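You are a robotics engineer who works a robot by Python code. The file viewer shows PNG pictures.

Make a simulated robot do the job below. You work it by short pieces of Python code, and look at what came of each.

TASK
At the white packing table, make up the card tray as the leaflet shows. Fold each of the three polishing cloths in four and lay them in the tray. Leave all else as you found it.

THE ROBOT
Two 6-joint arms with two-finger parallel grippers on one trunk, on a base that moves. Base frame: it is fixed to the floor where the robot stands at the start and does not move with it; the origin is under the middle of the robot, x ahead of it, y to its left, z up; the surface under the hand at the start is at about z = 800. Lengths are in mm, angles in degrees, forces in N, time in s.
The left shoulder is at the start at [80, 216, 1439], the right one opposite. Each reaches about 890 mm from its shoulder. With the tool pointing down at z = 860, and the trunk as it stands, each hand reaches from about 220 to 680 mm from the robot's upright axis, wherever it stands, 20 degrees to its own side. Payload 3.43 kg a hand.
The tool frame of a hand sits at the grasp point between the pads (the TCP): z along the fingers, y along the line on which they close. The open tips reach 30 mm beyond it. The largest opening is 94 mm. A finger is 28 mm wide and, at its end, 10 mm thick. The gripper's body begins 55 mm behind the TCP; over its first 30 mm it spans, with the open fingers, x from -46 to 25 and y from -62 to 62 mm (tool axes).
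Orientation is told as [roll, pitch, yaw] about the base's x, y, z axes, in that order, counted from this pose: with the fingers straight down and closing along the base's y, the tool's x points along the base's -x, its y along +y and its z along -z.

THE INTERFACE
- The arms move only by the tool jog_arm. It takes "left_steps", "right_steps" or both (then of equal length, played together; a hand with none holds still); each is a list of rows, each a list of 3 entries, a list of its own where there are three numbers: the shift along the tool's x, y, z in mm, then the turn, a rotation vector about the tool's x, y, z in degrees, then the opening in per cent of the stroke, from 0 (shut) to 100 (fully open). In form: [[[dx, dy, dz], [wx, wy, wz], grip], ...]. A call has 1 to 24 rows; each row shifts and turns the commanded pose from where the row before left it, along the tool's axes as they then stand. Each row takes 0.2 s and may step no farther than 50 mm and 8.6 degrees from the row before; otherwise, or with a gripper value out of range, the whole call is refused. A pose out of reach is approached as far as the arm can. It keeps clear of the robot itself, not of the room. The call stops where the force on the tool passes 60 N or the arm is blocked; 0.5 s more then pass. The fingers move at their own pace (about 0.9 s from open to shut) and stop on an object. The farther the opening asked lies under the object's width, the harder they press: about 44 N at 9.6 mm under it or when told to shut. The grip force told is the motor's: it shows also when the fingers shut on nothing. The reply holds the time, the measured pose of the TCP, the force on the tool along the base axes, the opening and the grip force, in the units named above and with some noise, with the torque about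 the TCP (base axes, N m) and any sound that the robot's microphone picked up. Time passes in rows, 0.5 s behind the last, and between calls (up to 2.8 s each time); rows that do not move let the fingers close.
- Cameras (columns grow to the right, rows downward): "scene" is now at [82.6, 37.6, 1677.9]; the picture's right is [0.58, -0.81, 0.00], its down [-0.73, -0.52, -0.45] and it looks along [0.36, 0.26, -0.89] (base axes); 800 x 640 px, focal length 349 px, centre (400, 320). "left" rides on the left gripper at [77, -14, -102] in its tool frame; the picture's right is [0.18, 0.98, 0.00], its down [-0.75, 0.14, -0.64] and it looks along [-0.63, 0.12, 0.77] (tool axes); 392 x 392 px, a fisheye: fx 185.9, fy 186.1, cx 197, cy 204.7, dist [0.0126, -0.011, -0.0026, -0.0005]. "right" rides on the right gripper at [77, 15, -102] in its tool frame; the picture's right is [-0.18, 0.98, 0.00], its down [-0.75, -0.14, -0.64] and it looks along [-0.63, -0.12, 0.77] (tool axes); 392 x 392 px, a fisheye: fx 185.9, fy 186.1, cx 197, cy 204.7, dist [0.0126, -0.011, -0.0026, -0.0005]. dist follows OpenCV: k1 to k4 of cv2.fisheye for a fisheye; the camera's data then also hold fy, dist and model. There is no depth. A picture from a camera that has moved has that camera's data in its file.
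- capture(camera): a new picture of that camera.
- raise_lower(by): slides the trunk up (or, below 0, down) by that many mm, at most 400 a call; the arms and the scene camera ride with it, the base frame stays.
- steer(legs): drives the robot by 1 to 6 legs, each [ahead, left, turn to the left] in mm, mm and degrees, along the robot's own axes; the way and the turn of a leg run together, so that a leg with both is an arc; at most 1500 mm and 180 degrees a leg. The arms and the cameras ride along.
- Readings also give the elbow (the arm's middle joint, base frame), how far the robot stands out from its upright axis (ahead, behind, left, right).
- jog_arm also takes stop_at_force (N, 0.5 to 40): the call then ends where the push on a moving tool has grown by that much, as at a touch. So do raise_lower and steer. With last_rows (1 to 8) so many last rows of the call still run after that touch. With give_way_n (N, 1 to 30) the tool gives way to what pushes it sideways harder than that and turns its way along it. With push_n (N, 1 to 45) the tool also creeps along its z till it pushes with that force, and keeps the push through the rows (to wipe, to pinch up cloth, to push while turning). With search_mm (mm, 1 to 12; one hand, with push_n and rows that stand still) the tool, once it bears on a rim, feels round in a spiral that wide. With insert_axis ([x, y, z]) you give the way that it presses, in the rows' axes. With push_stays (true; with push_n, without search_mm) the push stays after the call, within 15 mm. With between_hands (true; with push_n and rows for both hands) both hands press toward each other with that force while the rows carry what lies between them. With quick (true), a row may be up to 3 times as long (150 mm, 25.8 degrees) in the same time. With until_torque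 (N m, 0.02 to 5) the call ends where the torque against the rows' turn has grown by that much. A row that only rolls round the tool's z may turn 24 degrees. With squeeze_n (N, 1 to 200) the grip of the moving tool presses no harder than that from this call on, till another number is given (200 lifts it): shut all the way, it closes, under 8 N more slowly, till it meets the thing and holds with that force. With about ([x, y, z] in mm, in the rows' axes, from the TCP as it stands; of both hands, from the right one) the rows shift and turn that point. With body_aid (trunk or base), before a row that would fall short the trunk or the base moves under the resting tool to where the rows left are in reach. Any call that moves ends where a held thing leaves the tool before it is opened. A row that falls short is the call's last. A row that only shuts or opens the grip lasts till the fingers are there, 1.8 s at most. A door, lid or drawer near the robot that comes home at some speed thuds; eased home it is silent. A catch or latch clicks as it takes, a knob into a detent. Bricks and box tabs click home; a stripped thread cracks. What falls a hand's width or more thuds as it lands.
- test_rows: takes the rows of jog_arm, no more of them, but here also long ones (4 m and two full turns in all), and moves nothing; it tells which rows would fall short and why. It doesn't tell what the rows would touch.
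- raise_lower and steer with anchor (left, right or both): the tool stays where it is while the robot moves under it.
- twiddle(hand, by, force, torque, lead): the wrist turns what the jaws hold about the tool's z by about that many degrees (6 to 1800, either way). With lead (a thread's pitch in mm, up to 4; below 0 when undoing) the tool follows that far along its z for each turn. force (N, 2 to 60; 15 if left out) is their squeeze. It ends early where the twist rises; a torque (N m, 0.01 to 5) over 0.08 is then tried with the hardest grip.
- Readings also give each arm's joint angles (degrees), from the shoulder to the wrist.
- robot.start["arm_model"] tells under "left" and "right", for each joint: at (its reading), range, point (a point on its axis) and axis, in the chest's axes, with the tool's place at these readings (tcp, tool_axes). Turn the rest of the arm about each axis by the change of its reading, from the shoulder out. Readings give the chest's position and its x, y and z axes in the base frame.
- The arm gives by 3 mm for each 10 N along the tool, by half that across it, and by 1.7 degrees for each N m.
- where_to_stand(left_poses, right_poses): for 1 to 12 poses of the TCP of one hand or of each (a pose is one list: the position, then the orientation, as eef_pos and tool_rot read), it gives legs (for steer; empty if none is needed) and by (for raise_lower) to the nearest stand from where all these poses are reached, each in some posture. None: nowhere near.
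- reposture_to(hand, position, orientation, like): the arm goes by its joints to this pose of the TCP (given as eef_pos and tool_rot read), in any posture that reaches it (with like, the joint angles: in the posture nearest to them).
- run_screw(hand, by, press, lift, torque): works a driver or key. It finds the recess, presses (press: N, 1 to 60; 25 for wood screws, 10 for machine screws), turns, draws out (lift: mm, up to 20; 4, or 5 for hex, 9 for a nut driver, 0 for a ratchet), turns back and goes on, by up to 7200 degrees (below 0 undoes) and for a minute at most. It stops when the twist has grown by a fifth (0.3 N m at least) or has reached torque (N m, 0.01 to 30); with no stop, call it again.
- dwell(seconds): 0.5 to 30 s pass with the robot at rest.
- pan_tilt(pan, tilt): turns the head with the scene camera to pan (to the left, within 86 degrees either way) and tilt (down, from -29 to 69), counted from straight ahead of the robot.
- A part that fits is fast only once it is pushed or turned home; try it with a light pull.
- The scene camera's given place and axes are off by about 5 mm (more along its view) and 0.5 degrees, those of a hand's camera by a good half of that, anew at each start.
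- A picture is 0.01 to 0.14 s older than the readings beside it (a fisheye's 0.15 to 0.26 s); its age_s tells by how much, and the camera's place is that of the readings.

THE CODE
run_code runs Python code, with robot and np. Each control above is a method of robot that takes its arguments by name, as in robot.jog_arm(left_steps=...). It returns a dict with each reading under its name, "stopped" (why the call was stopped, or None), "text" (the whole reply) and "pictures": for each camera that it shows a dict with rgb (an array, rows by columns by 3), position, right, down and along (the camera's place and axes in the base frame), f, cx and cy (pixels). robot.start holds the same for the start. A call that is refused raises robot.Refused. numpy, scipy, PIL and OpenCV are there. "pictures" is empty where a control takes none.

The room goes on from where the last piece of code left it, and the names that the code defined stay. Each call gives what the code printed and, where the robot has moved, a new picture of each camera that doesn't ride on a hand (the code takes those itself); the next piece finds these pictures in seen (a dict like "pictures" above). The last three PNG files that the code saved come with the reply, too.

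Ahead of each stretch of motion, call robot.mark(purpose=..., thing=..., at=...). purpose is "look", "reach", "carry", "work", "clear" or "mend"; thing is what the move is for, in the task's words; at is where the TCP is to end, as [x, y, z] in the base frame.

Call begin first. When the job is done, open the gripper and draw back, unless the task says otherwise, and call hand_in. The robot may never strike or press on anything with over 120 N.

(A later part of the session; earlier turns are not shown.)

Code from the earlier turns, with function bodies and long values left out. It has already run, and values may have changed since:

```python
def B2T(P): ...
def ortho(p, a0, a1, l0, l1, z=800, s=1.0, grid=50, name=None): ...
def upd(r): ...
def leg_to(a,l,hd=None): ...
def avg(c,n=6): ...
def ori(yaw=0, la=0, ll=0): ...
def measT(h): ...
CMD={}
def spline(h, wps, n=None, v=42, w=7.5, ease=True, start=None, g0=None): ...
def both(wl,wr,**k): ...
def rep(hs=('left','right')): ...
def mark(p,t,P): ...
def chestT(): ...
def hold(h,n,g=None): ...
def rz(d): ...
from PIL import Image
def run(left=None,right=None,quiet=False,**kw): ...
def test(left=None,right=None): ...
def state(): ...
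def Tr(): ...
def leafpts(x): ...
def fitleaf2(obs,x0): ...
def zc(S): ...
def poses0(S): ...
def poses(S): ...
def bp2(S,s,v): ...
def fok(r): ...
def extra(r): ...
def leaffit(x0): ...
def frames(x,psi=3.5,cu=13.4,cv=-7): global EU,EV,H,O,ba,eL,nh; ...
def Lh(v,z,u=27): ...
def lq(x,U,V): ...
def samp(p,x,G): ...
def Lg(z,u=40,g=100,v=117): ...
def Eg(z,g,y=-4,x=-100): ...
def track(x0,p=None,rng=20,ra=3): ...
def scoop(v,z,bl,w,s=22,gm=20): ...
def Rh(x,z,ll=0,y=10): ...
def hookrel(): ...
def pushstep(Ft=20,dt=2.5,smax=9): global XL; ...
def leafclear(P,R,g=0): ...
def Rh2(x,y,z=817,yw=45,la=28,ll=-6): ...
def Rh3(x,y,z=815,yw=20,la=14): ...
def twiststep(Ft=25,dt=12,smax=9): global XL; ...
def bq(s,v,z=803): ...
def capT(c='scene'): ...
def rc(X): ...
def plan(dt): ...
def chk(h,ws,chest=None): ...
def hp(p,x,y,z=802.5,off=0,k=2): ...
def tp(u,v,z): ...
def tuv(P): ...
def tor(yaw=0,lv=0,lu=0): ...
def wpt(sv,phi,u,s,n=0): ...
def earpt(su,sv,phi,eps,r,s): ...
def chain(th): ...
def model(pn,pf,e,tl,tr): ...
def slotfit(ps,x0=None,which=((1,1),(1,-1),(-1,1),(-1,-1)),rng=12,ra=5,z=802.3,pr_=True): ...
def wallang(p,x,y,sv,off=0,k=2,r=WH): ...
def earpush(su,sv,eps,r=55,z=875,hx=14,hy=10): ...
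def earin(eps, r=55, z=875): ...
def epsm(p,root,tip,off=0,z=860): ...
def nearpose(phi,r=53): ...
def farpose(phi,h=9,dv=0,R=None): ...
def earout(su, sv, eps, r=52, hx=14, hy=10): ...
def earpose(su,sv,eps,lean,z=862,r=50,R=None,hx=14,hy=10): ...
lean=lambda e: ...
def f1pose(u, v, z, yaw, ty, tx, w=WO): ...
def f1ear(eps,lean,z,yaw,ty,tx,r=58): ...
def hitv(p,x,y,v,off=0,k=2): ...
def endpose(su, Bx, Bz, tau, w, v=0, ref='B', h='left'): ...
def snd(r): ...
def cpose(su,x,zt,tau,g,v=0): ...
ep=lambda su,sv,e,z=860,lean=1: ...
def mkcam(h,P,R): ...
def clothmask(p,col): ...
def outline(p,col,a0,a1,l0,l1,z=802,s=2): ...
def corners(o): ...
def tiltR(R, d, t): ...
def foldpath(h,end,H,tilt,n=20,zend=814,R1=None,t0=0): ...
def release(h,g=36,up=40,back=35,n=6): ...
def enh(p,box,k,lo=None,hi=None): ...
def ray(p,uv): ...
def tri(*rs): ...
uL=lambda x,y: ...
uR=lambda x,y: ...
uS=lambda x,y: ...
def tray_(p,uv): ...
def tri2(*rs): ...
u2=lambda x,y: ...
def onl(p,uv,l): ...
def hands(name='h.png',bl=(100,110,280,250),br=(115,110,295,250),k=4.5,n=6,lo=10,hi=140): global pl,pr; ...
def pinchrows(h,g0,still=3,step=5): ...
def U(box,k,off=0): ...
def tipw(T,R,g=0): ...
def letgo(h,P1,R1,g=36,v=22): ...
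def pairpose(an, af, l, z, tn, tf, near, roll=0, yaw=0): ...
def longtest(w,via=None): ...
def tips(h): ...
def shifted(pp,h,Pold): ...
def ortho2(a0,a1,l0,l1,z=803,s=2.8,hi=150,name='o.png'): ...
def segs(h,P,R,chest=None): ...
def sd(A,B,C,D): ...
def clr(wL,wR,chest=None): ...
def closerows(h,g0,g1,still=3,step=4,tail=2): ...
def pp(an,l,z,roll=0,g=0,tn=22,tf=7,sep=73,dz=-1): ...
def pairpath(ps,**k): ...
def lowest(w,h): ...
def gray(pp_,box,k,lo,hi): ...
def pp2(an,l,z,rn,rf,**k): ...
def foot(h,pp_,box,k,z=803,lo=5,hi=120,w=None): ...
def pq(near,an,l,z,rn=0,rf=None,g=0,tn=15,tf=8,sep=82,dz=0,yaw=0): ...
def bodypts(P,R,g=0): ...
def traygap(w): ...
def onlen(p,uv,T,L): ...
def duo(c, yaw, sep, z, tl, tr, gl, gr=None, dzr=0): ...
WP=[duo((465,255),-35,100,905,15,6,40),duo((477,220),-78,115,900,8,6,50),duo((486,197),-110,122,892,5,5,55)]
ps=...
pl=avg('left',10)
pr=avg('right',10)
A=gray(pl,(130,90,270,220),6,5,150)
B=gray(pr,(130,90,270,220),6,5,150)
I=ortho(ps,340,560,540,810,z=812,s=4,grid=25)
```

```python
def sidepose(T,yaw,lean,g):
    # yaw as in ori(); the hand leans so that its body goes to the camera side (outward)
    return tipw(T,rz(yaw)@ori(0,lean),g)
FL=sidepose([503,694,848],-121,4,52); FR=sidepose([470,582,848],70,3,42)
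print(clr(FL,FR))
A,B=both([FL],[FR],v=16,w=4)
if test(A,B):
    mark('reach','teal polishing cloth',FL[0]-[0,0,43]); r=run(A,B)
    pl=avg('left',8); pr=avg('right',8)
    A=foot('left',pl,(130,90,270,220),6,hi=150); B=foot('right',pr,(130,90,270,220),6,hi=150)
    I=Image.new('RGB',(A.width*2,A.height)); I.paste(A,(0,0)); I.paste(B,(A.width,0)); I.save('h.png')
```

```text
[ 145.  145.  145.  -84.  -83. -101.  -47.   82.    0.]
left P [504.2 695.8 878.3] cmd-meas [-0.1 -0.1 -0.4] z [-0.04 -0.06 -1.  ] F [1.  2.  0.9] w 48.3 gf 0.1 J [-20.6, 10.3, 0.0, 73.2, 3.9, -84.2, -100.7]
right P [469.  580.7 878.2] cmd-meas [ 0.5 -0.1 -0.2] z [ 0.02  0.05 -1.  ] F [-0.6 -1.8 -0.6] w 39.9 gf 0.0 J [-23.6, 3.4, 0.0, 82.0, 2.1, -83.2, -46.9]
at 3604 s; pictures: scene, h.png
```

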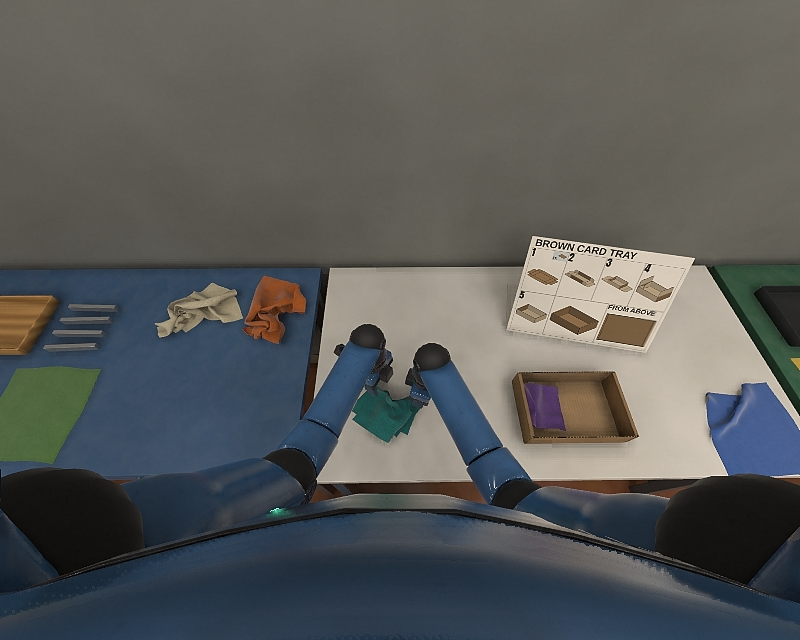

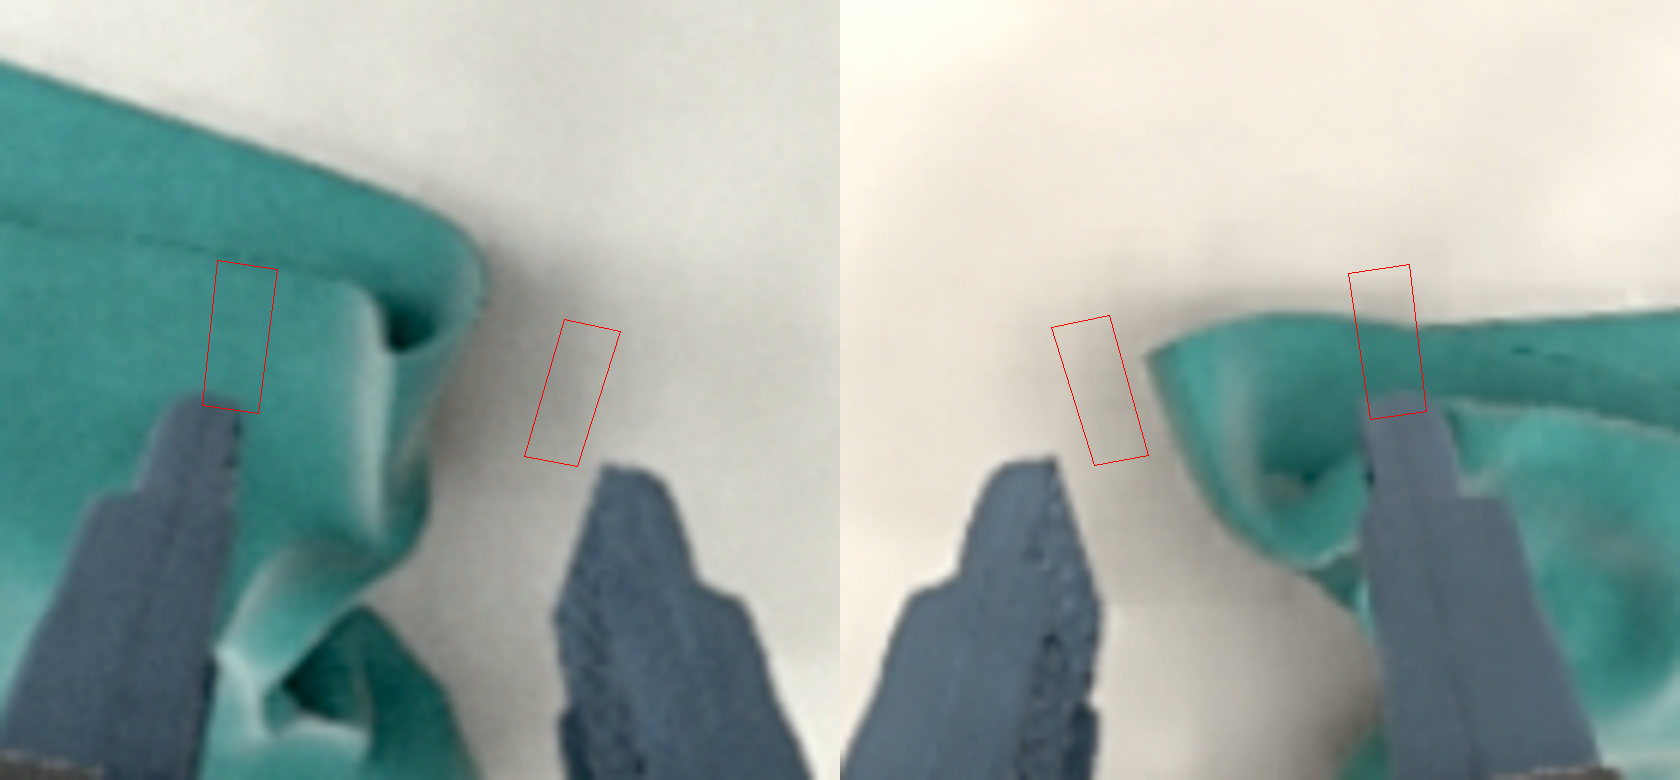

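```python
FL=sidepose([502,694.5,805.5],-121,4,52); FR=sidepose([473,582,802.5],71,3,38)
A,B=both([FL],[FR],v=12,w=4)
mark('reach','teal polishing cloth',FL[0]); r=run(A,B)
if not r['stopped']:
    gl=[46,39,32,26,20,14,8,3,0,0,0,0]; gr=[34,29,24,19,14,10,6,2,0,0,0,0]
    r=run([(FL[0],FL[1],g) for g in gl],[(FR[0],FR[1],g) for g in gr])
    hands('h.png',bl=(130,100,270,230),br=(130,100,270,230),k=6,lo=5,hi=150)
```

```text
left P [503.4 695.9 834.9] cmd-meas [-0.3  0.4  0.5] z [-0.04 -0.06 -1.  ] F [1.3 1.9 1.1] w 48.3 gf 0.0 J [-20.6, 12.7, 0.0, 61.8, 4.1, -75.3, -101.3]
right P [472.6 580.5 833. ] cmd-meas [-0.1  0.  -0.5] z [ 0.02  0.05 -1.  ] F [-0.5 -2.1  1.6] w 36.0 gf 0.1 J [-23.3, 6.1, 0.0, 70.2, 2.3, -74.3, -48.6]
>> stopped in row 7 (right hand): the held thing left the tool; the commanded pose is now the measured one ['stopped in row 7 (right hand): the held thing left the tool; the commanded pose is now the measured one']
left P [503.3 695.9 835.7] cmd-meas [0. 0. 0.] z [-0.03 -0.06 -1.  ] F [1.2 1.8 2.6] w 8.4 gf 4.0 J [-20.6, 12.6, 0.0, 62.1, 4.0, -75.4, -101.3]
right P [472.7 580.7 833.4] cmd-meas [0. 0. 0.] z [ 0.02  0.05 -1.  ] F [ 0.3 -1.6  1.5] w 5.9 gf 0.1 J [-23.3, 6.2, 0.0, 70.2, 2.4, -74.3, -48.7]
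at 3619 s; pictures: scene, h.png
```

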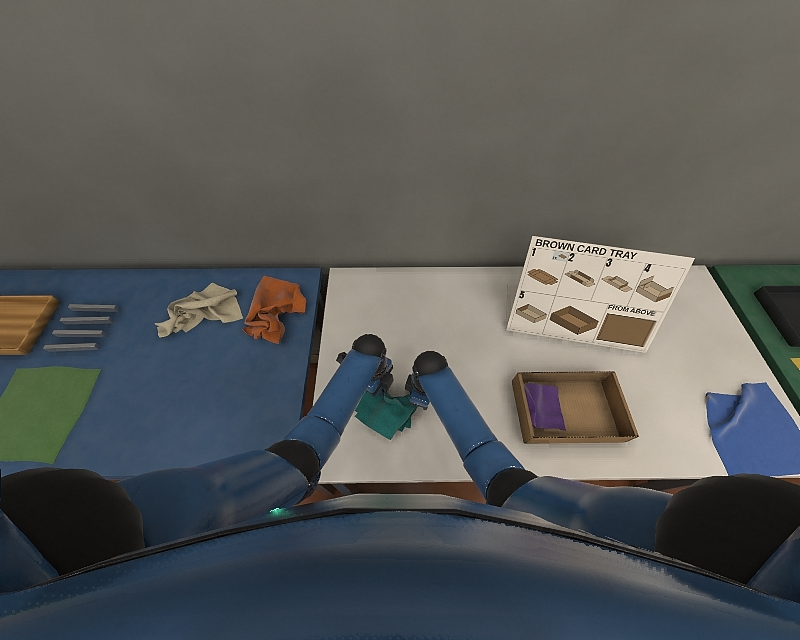

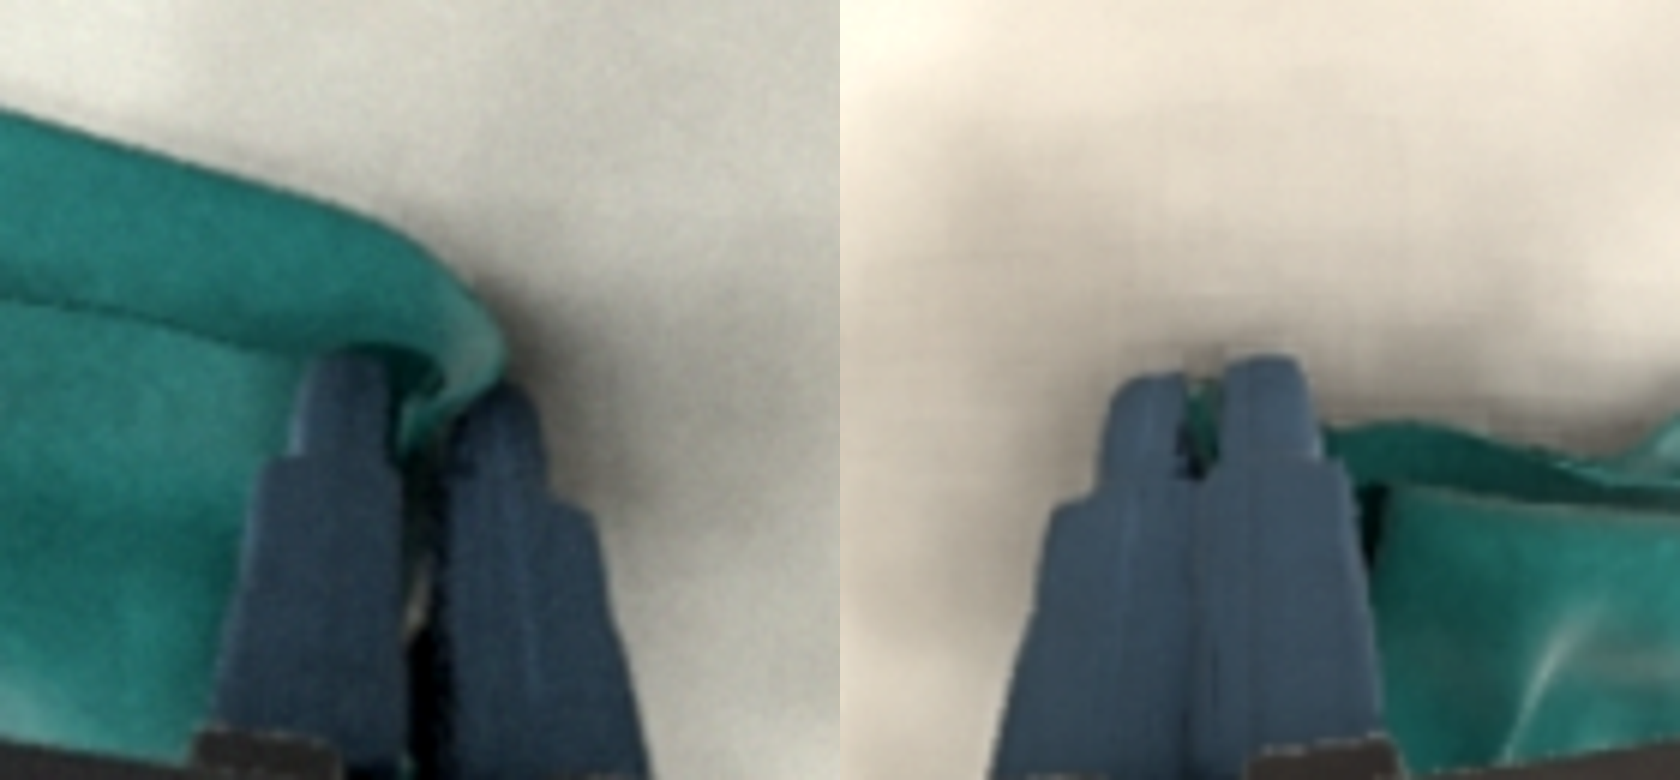

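```python
r=run(hold('left',5,0),hold('right',5,0))
hands('h.png',bl=(130,100,270,230),br=(130,100,270,230),k=6,lo=5,hi=150)
```

```text
left P [503.6 695.3 838.1] cmd-meas [-0.3  0.6 -2.4] z [-0.03 -0.06 -1.  ] F [0.8 0.6 5.9] w 2.4 gf 43.4 J [-20.7, 12.5, 0.0, 62.6, 3.9, -75.7, -101.2]
right P [472.3 580.4 833.9] cmd-meas [ 0.4  0.2 -0.5] z [ 0.02  0.05 -1.  ] F [ 0.2 -1.9  0.7] w 2.4 gf 43.8 J [-23.3, 6.1, 0.0, 70.3, 2.4, -74.4, -48.7]
at 3620 s; pictures: scene, h.png
```

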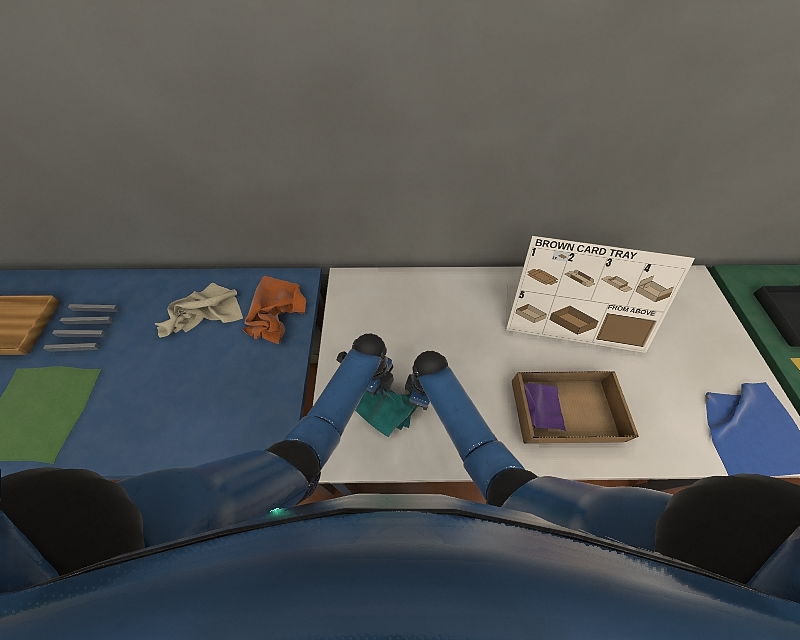

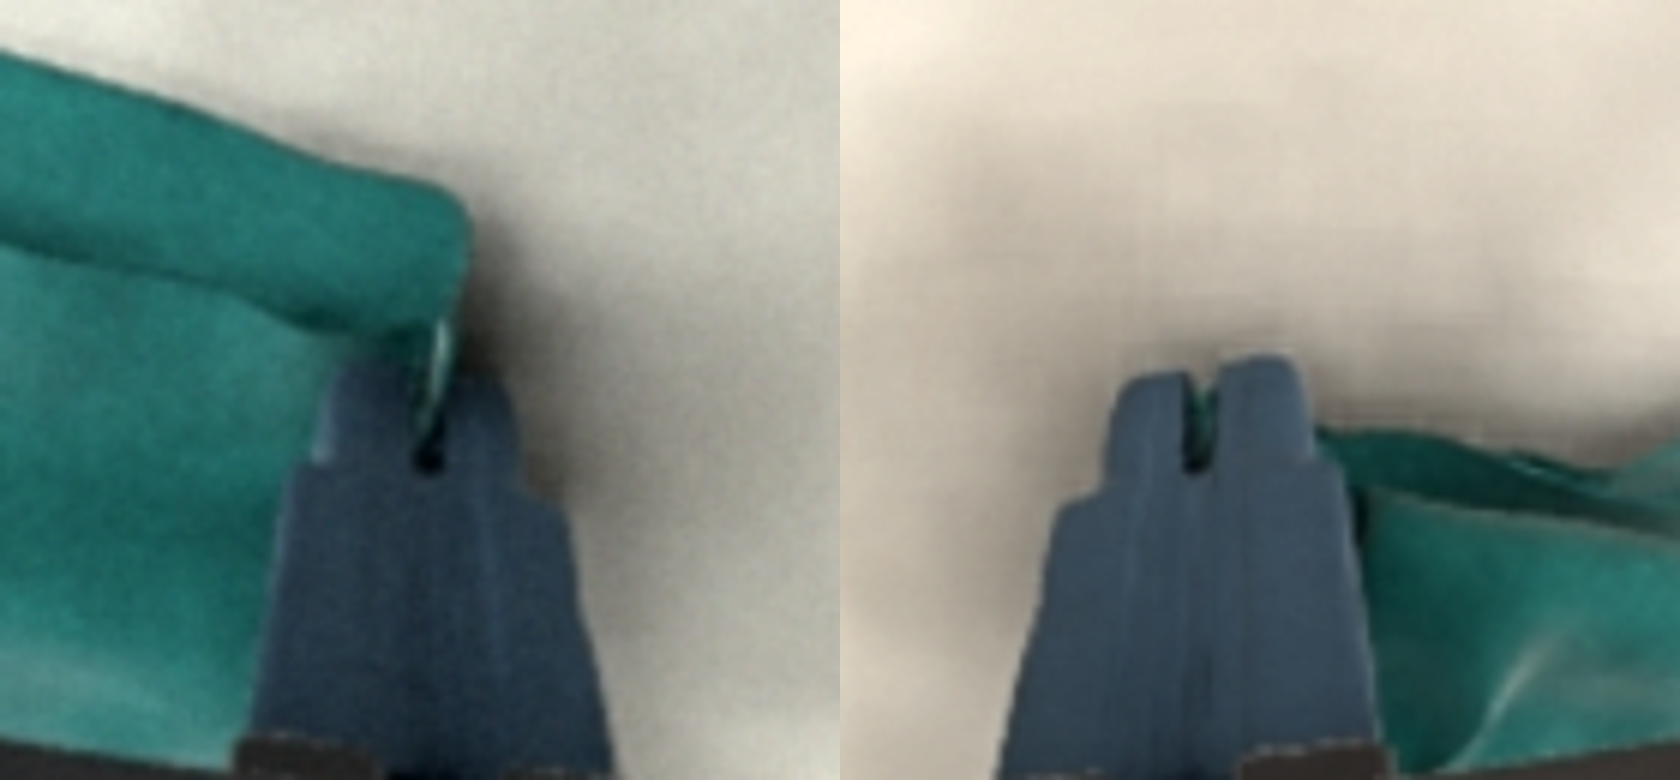

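```python
wl=[sidepose([497,700,830],-116,3,0),tipw([450,718,900],ori(-98,4),0),tipw([400,731,950],ori(-90,8),0)]
wr=[sidepose([471,575,828],74,2,0),tipw([440,545,900],ori(85,4),0),tipw([400,526,950],ori(90,8),0)]
A,B=both(wl,wr,v=20,w=6); print(len(A))
if test(A,B):
    mark('mend','teal polishing cloth',wl[-1][0]); r=run(A,B,stop_at_force=None) if False else run(A,B)
    hands('h.png',bl=(100,60,300,240),br=(100,60,300,240),k=4.2,lo=5,hi=170)
    ps=avg('scene',8); enh(ps,(340,375,470,455),9,10,170).save('s.png')
```

```text
11
left P [395.1 730.8 979.8] cmd-meas [ 0.7  0.2 -0.1] z [ 0.14  0.   -0.99] F [1.6 1.9 0.2] w 2.4 gf 43.8 J [-27.1, -13.1, 0.0, 116.7, -3.9, -96.5, -63.4]
right P [395.5 526.1 980.6] cmd-meas [ 0.3 -0.1 -0.9] z [ 0.14  0.   -0.99] F [ 0.7 -1.8 -1.7] w 2.4 gf 44.0 J [-23.0, -14.2, 0.0, 117.8, -3.0, -96.3, -67.4]
at 3624 s; pictures: scene, h.png, s.png
```

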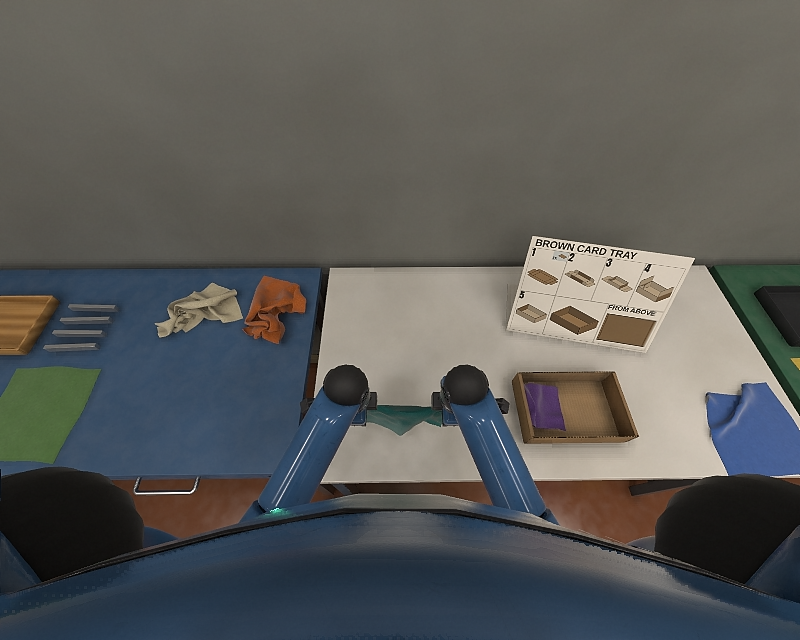

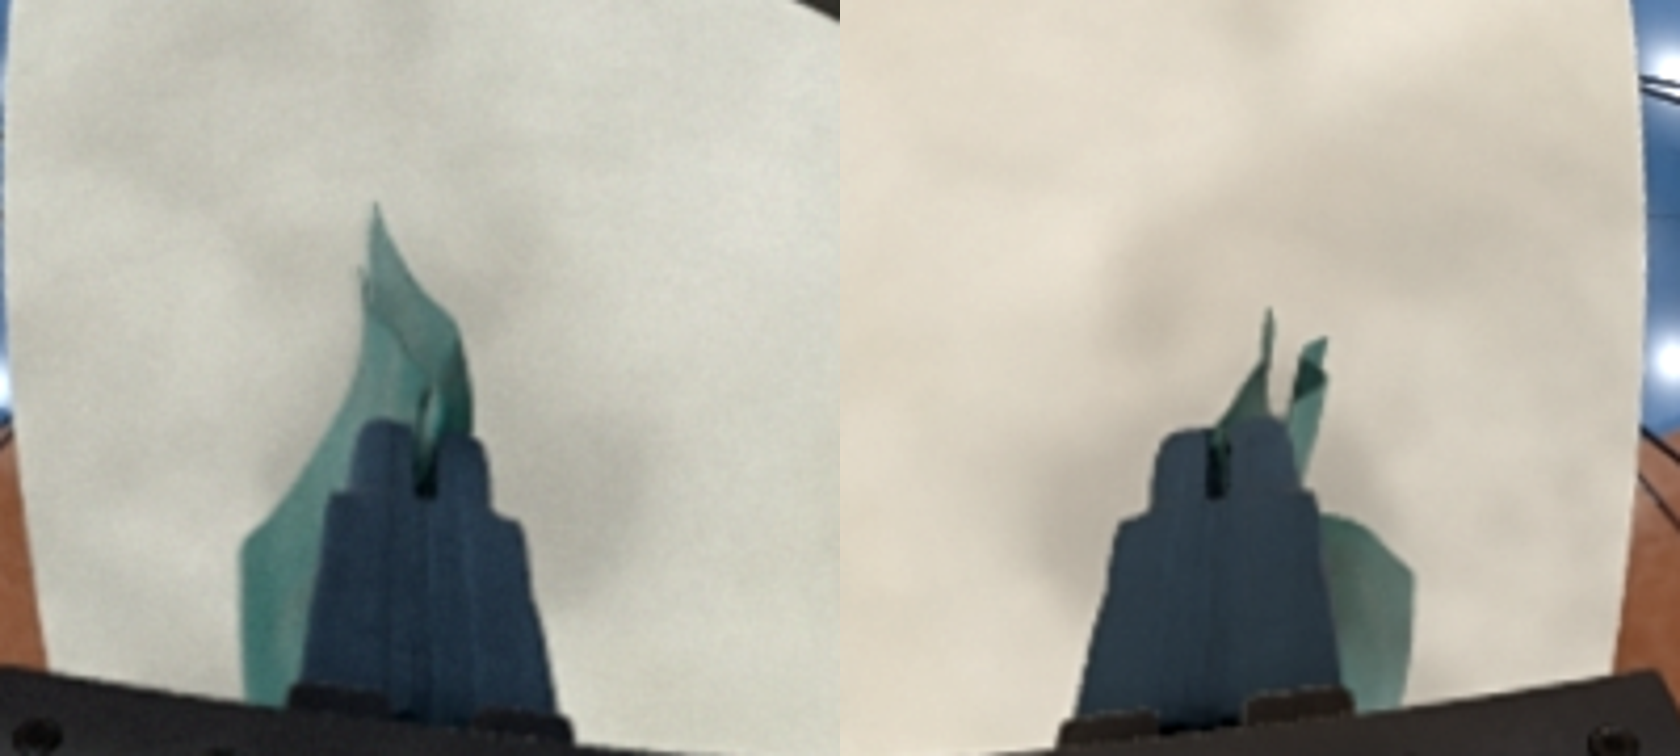

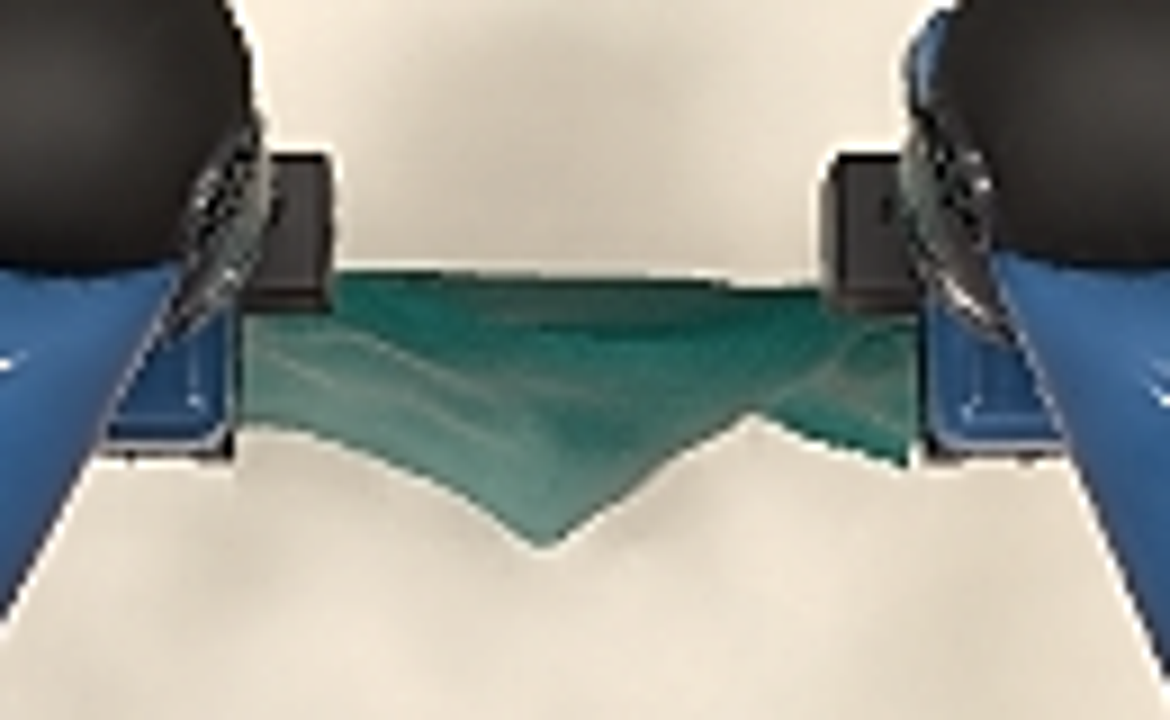

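```python
wl=[tipw([318,738,946],ori(-90,8),0)]; wr=[tipw([318,520,946],ori(90,8),0)]
A,B=both(wl,wr,v=18,w=6); print(len(A))
if test(A,B):
    mark('work','teal polishing cloth',wl[-1][0]); r=run(A,B)
    hands('h.png',bl=(100,60,300,240),br=(100,60,300,240),k=4.2,lo=5,hi=170)
    ps=avg('scene',8); enh(ps,(340,400,470,480),9,10,170).save('s.png')
```

```text
6
left P [313.4 736.3 976.4] cmd-meas [ 0.4  1.7 -0.7] z [ 0.14 -0.   -0.99] F [ 0.2 -3.8  2.8] w 2.4 gf 44.1 J [-36.2, -25.3, 0.0, 125.0, -4.7, -93.1, -54.1]
right P [313.6 521.4 976.4] cmd-meas [ 0.2 -1.4 -0.7] z [ 0.14  0.01 -0.99] F [ 1.2  3.6 -1.5] w 2.4 gf 44.1 J [-31.0, -26.8, 0.0, 126.0, -3.7, -92.2, -59.8]
at 3627 s; pictures: scene, h.png, s.png
```

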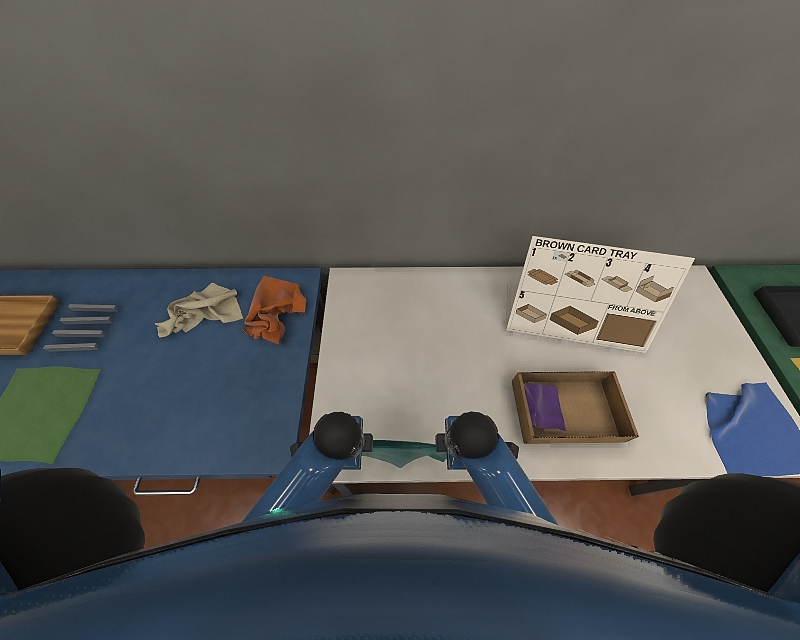

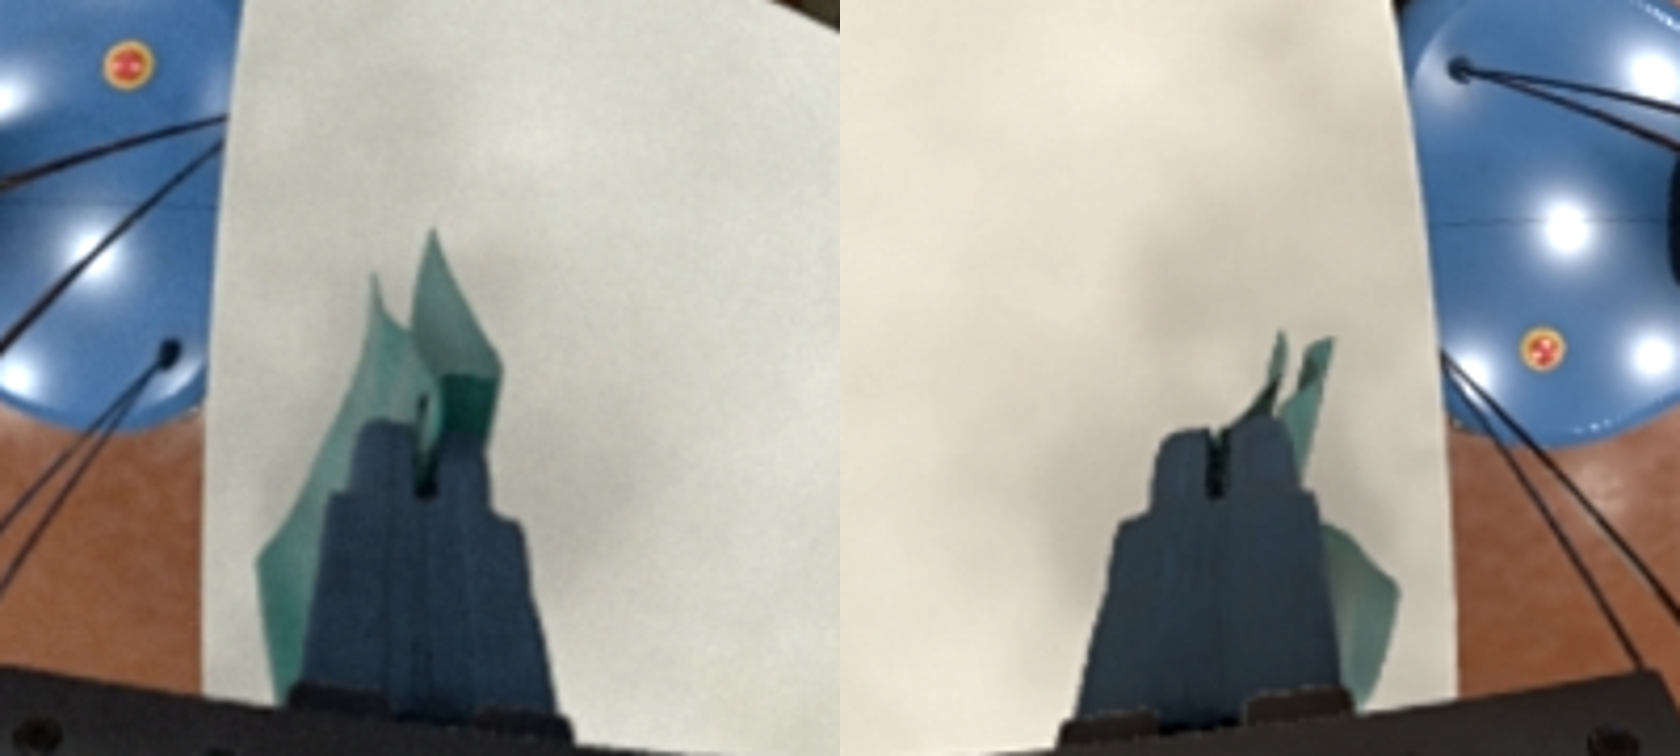

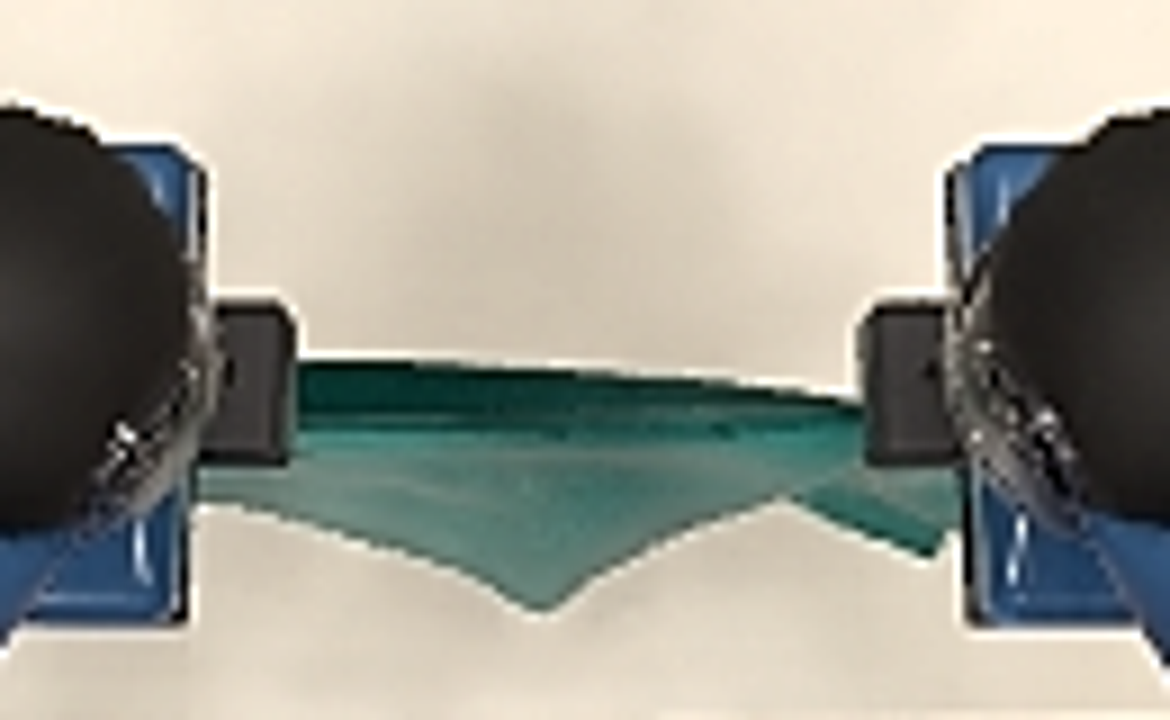

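```python
path=[(314,928,7),(324,916,5),(356,903,2),(395,879,-3),(430,843,-9),(454,820,-13),(466,809.5,-14)]
wl=[tipw([a,735.8,z],ori(-90,t),0) for (a,z,t) in path]
wr=[tipw([a,522,z],ori(90,t),0) for (a,z,t) in path]
A,B=both(wl,wr,v=19); print(len(A))
if test(A,B):
    mark('work','teal polishing cloth',wl[-1][0]); r=run(A,B)
ps=avg('scene',8); I=ortho(ps,300,540,460,800,z=803,s=3.4,grid=50); Image.fromarray((np.clip(np.array(I)/180,0,1)*255).astype(np.uint8)).save('s.png')
hands('h.png',bl=(60,80,260,240),br=(140,80,340,240),k=4.2,lo=5,hi=170)
```

```text
13
left P [474.1 735.2 838.6] cmd-meas [-0.8  0.6  0. ] z [-0.25 -0.01 -0.97] F [ 0.4 -2.   1.5] w 2.4 gf 43.4 J [-16.3, 13.6, 0.0, 60.2, 4.3, -87.3, -74.0]
right P [474.1 522.1 838.8] cmd-meas [-0.9 -0.1 -0.2] z [-0.24  0.   -0.97] F [1.5 2.2 0.2] w 2.4 gf 44.3 J [-14.1, 12.6, 0.0, 61.7, 3.4, -87.6, -76.7]
at 3630 s; pictures: scene, s.png, h.png
```

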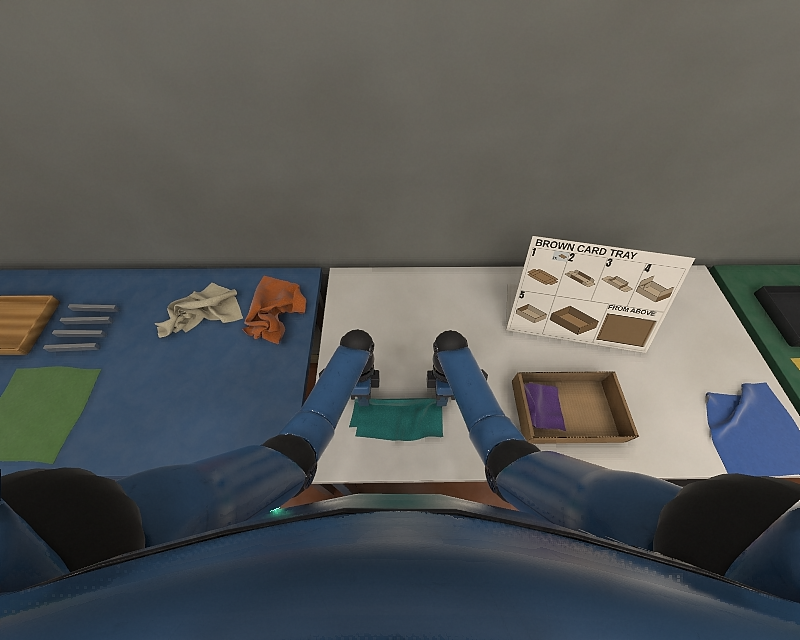

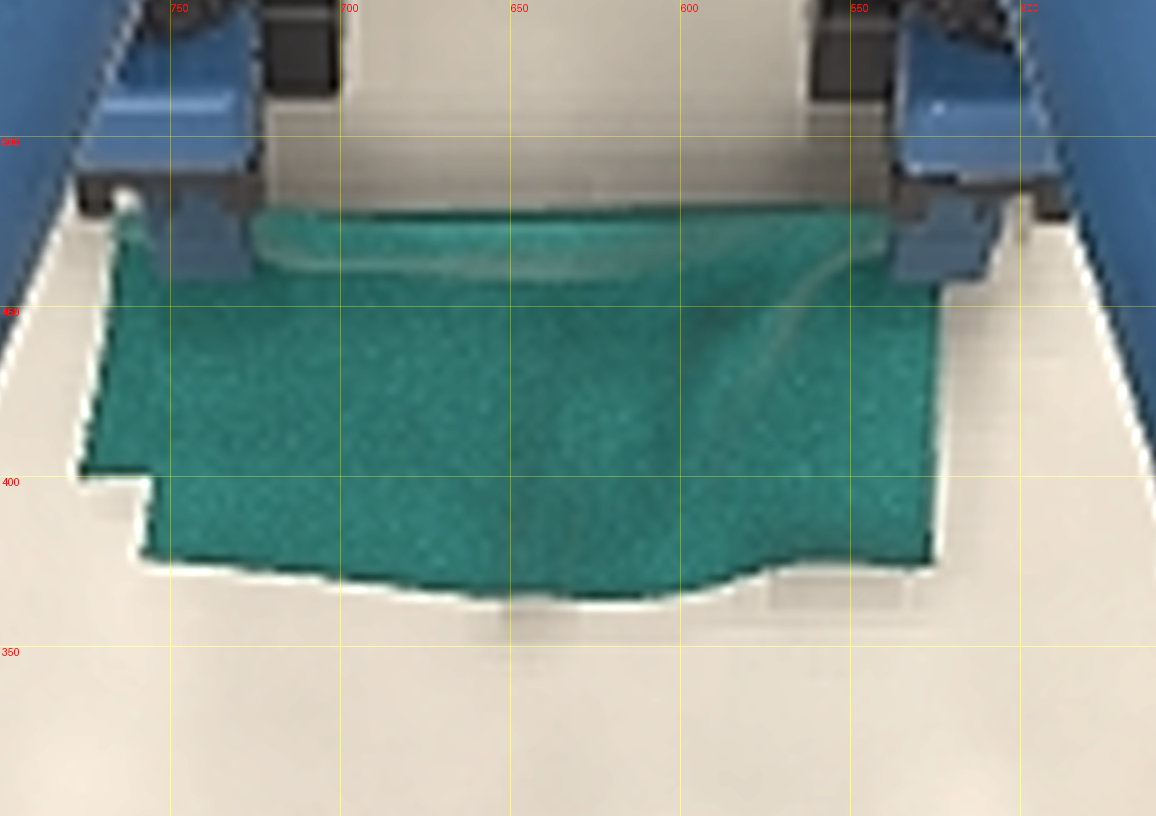

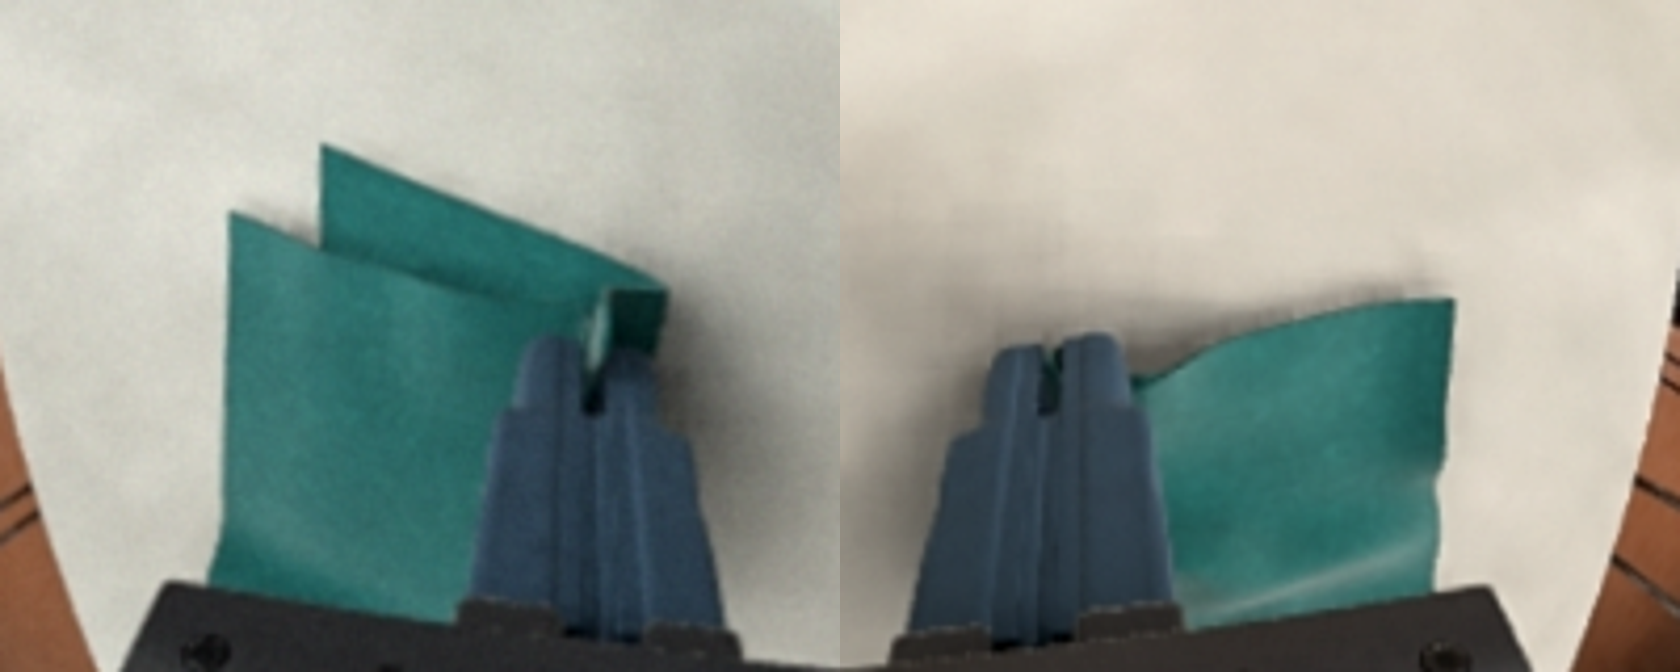

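```python
F=pq('right',402,645,852,g=72,tn=16,tf=5,sep=78)
WP=[duo((452,636),-112,190,862,3,3,45),duo((445,642),-148,128,860,4,11,66)]
ws={}
for i,h in enumerate(('left','right')):
    w,e=letgo(h,F[i][0],F[i][1])
    ws[h]=(w,[WP[0][i],WP[1][i],F[i]])
n=max(len(spline(h,ws[h][1],start=ws[h][0][-1][:2],g0=26,v=32,w=8)) for h in ws)
W=[ws[h][0]+spline(h,ws[h][1],n=n,start=ws[h][0][-1][:2],g0=26,v=32,w=8) for h in('left','right')]
print(n,[clr(x,y)[[0,1,2,8]] for x,y in list(zip(*W))[5::3]],clr(*F))
if test(*W):
    mark('reach','teal polishing cloth',F[1][0]); r=run(*W)
    pl=avg('left',8); pr=avg('right',8)
    A=foot('left',pl,(60,60,330,260),3,hi=170); B=foot('right',pr,(70,60,340,260),3,hi=170)
    I=Image.new('RGB',(A.width*2,A.height)); I.paste(A,(0,0)); I.paste(B,(A.width,0)); I.save('h.png')
    ortho2(340,520,495,795,hi=170)
```

```text
14 [array([214., 214., 214.,   0.]), array([215., 215., 214.,   0.]), array([186., 198., 186.,   0.]), array([143., 183., 143.,   0.]), array([ 97., 166.,  97.,   0.])] [  90.  162.   90.  -87.  -74. -151.   48.   92.    0.]
left P [482.6 644.7 881.5] cmd-meas [-0.   0.3  0.4] z [-0.09  0.01 -1.  ] F [1.7 2.3 0.5] w 67.5 gf 0.0 J [-29.1, 13.3, 0.0, 69.8, 2.2, -87.5, -150.7]
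right P [393.9 645.1 880.8] cmd-meas [-0.2 -0.1  0. ] z [ 0.27 -0.   -0.96] F [-0.4 -1.6 -2.3] w 67.5 gf 0.0 J [-46.3, -6.6, 0.0, 91.9, -11.8, -74.5, 48.4]
at 3639 s; pictures: scene, h.png, o.png
```

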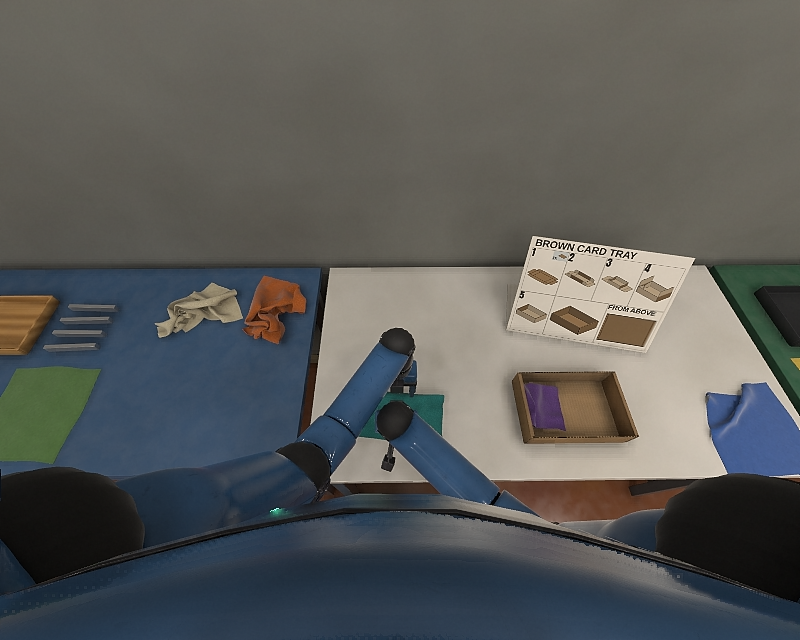

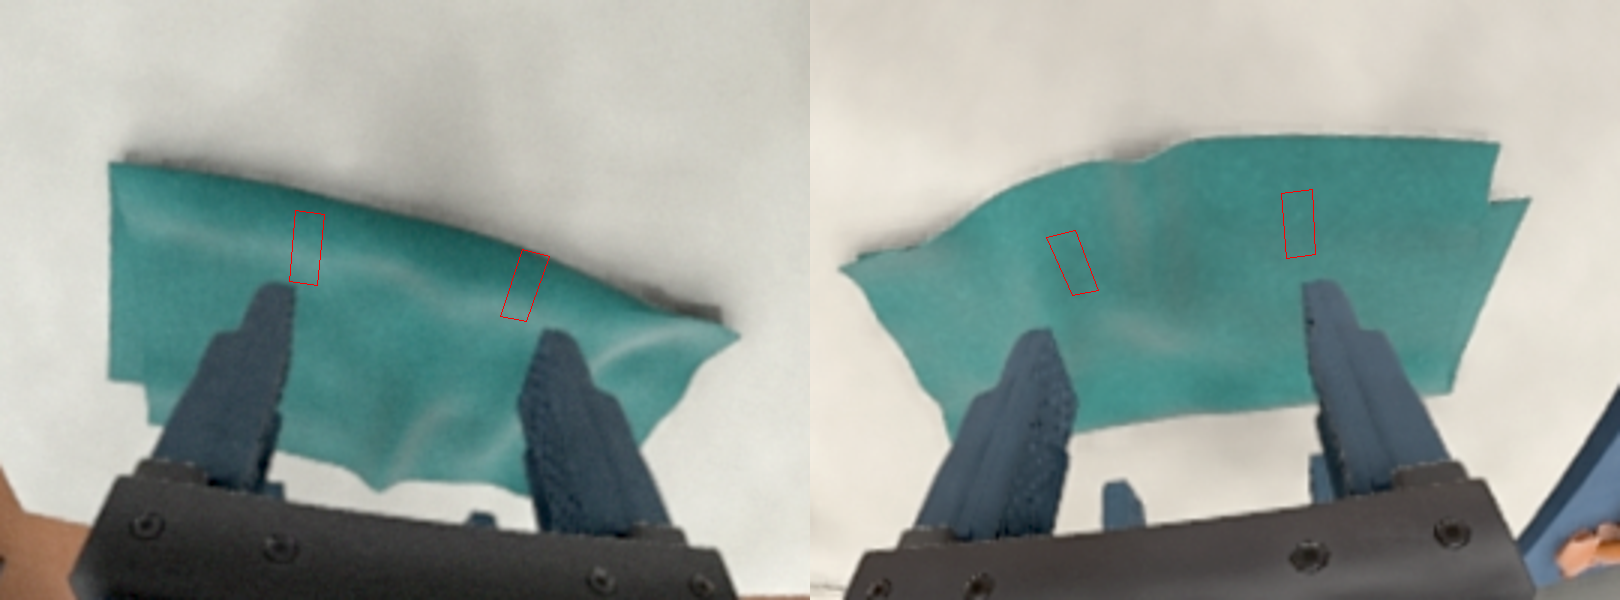

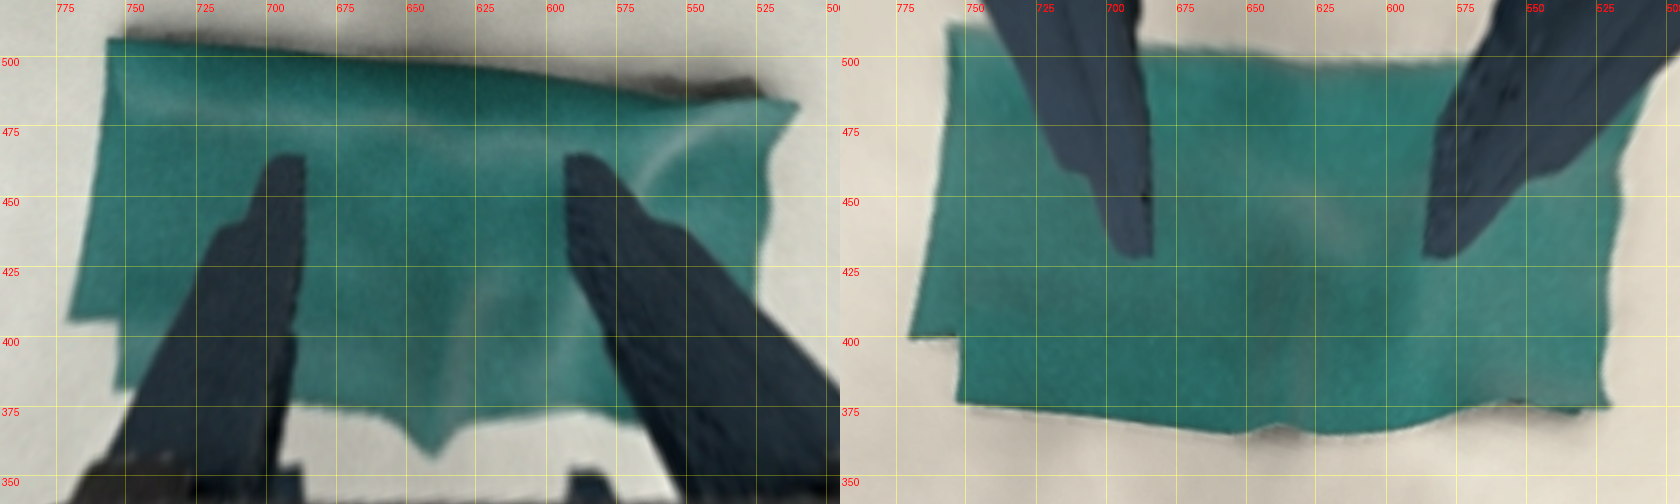

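```python
F=pq('right',411,641,807,g=72,tn=17,tf=4,sep=74,yaw=-4,dz=-2.5)
print(clr(*F))
M=pq('right',408,642,828,g=72,tn=17,tf=5,sep=76,yaw=-3,dz=-1)
A,B=both([M[0],F[0]],[M[1],F[1]],v=14)
if test(A,B):
    mark('reach','teal polishing cloth',F[1][0]); r=run(A,B)
    mark('work','teal polishing cloth',F[1][0]); r=run(closerows('left',72,32),closerows('right',72,32),push_n=10)
    pl=avg('left',8); pr=avg('right',8)
    A=gray(pl,(150,115,245,200),9,5,150); B=gray(pr,(150,105,245,190),9,5,150)
    I=Image.new('RGB',(A.width*2,A.height)); I.paste(A,(0,0)); I.paste(B,(A.width,0)); I.save('h.png')
    ortho2(340,520,495,795,hi=170)
```

```text
[  96.  158.   96.  -76.  -66. -154.   54.   81.    0.]
left P [487.  635.4 833.8] cmd-meas [-0.1  0.3  0.6] z [-0.07  0.01 -1.  ] F [1.  2.2 1.1] w 67.5 gf 0.0 J [-30.1, 17.7, 0.0, 54.4, 1.8, -75.9, -153.9]
right P [402.8 642.1 835.8] cmd-meas [-0.5 -0.4 -0.1] z [ 0.29 -0.02 -0.96] F [-0.6 -2.3 -0.2] w 67.5 gf 0.1 J [-45.7, -3.9, 0.0, 80.6, -13.9, -66.2, 53.7]
left P [487.8 634.9 832.3] cmd-meas [-0.1 -0.3 -2.8] z [-0.07  0.   -1.  ] F [0.2 2.2 9.5] w 30.1 gf 0.9 J [-30.0, 18.1, 0.0, 53.3, 1.8, -75.0, -154.0]
right P [404.2 642.8 834.9] cmd-meas [ 0.8  0.3 -3.4] z [ 0.3  -0.02 -0.96] F [-1.6 -2.3 11.8] w 30.1 gf 1.5 J [-45.5, -3.6, 0.0, 79.9, -14.1, -65.5, 53.7]
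at 3645 s; pictures: scene, h.png, o.png
```

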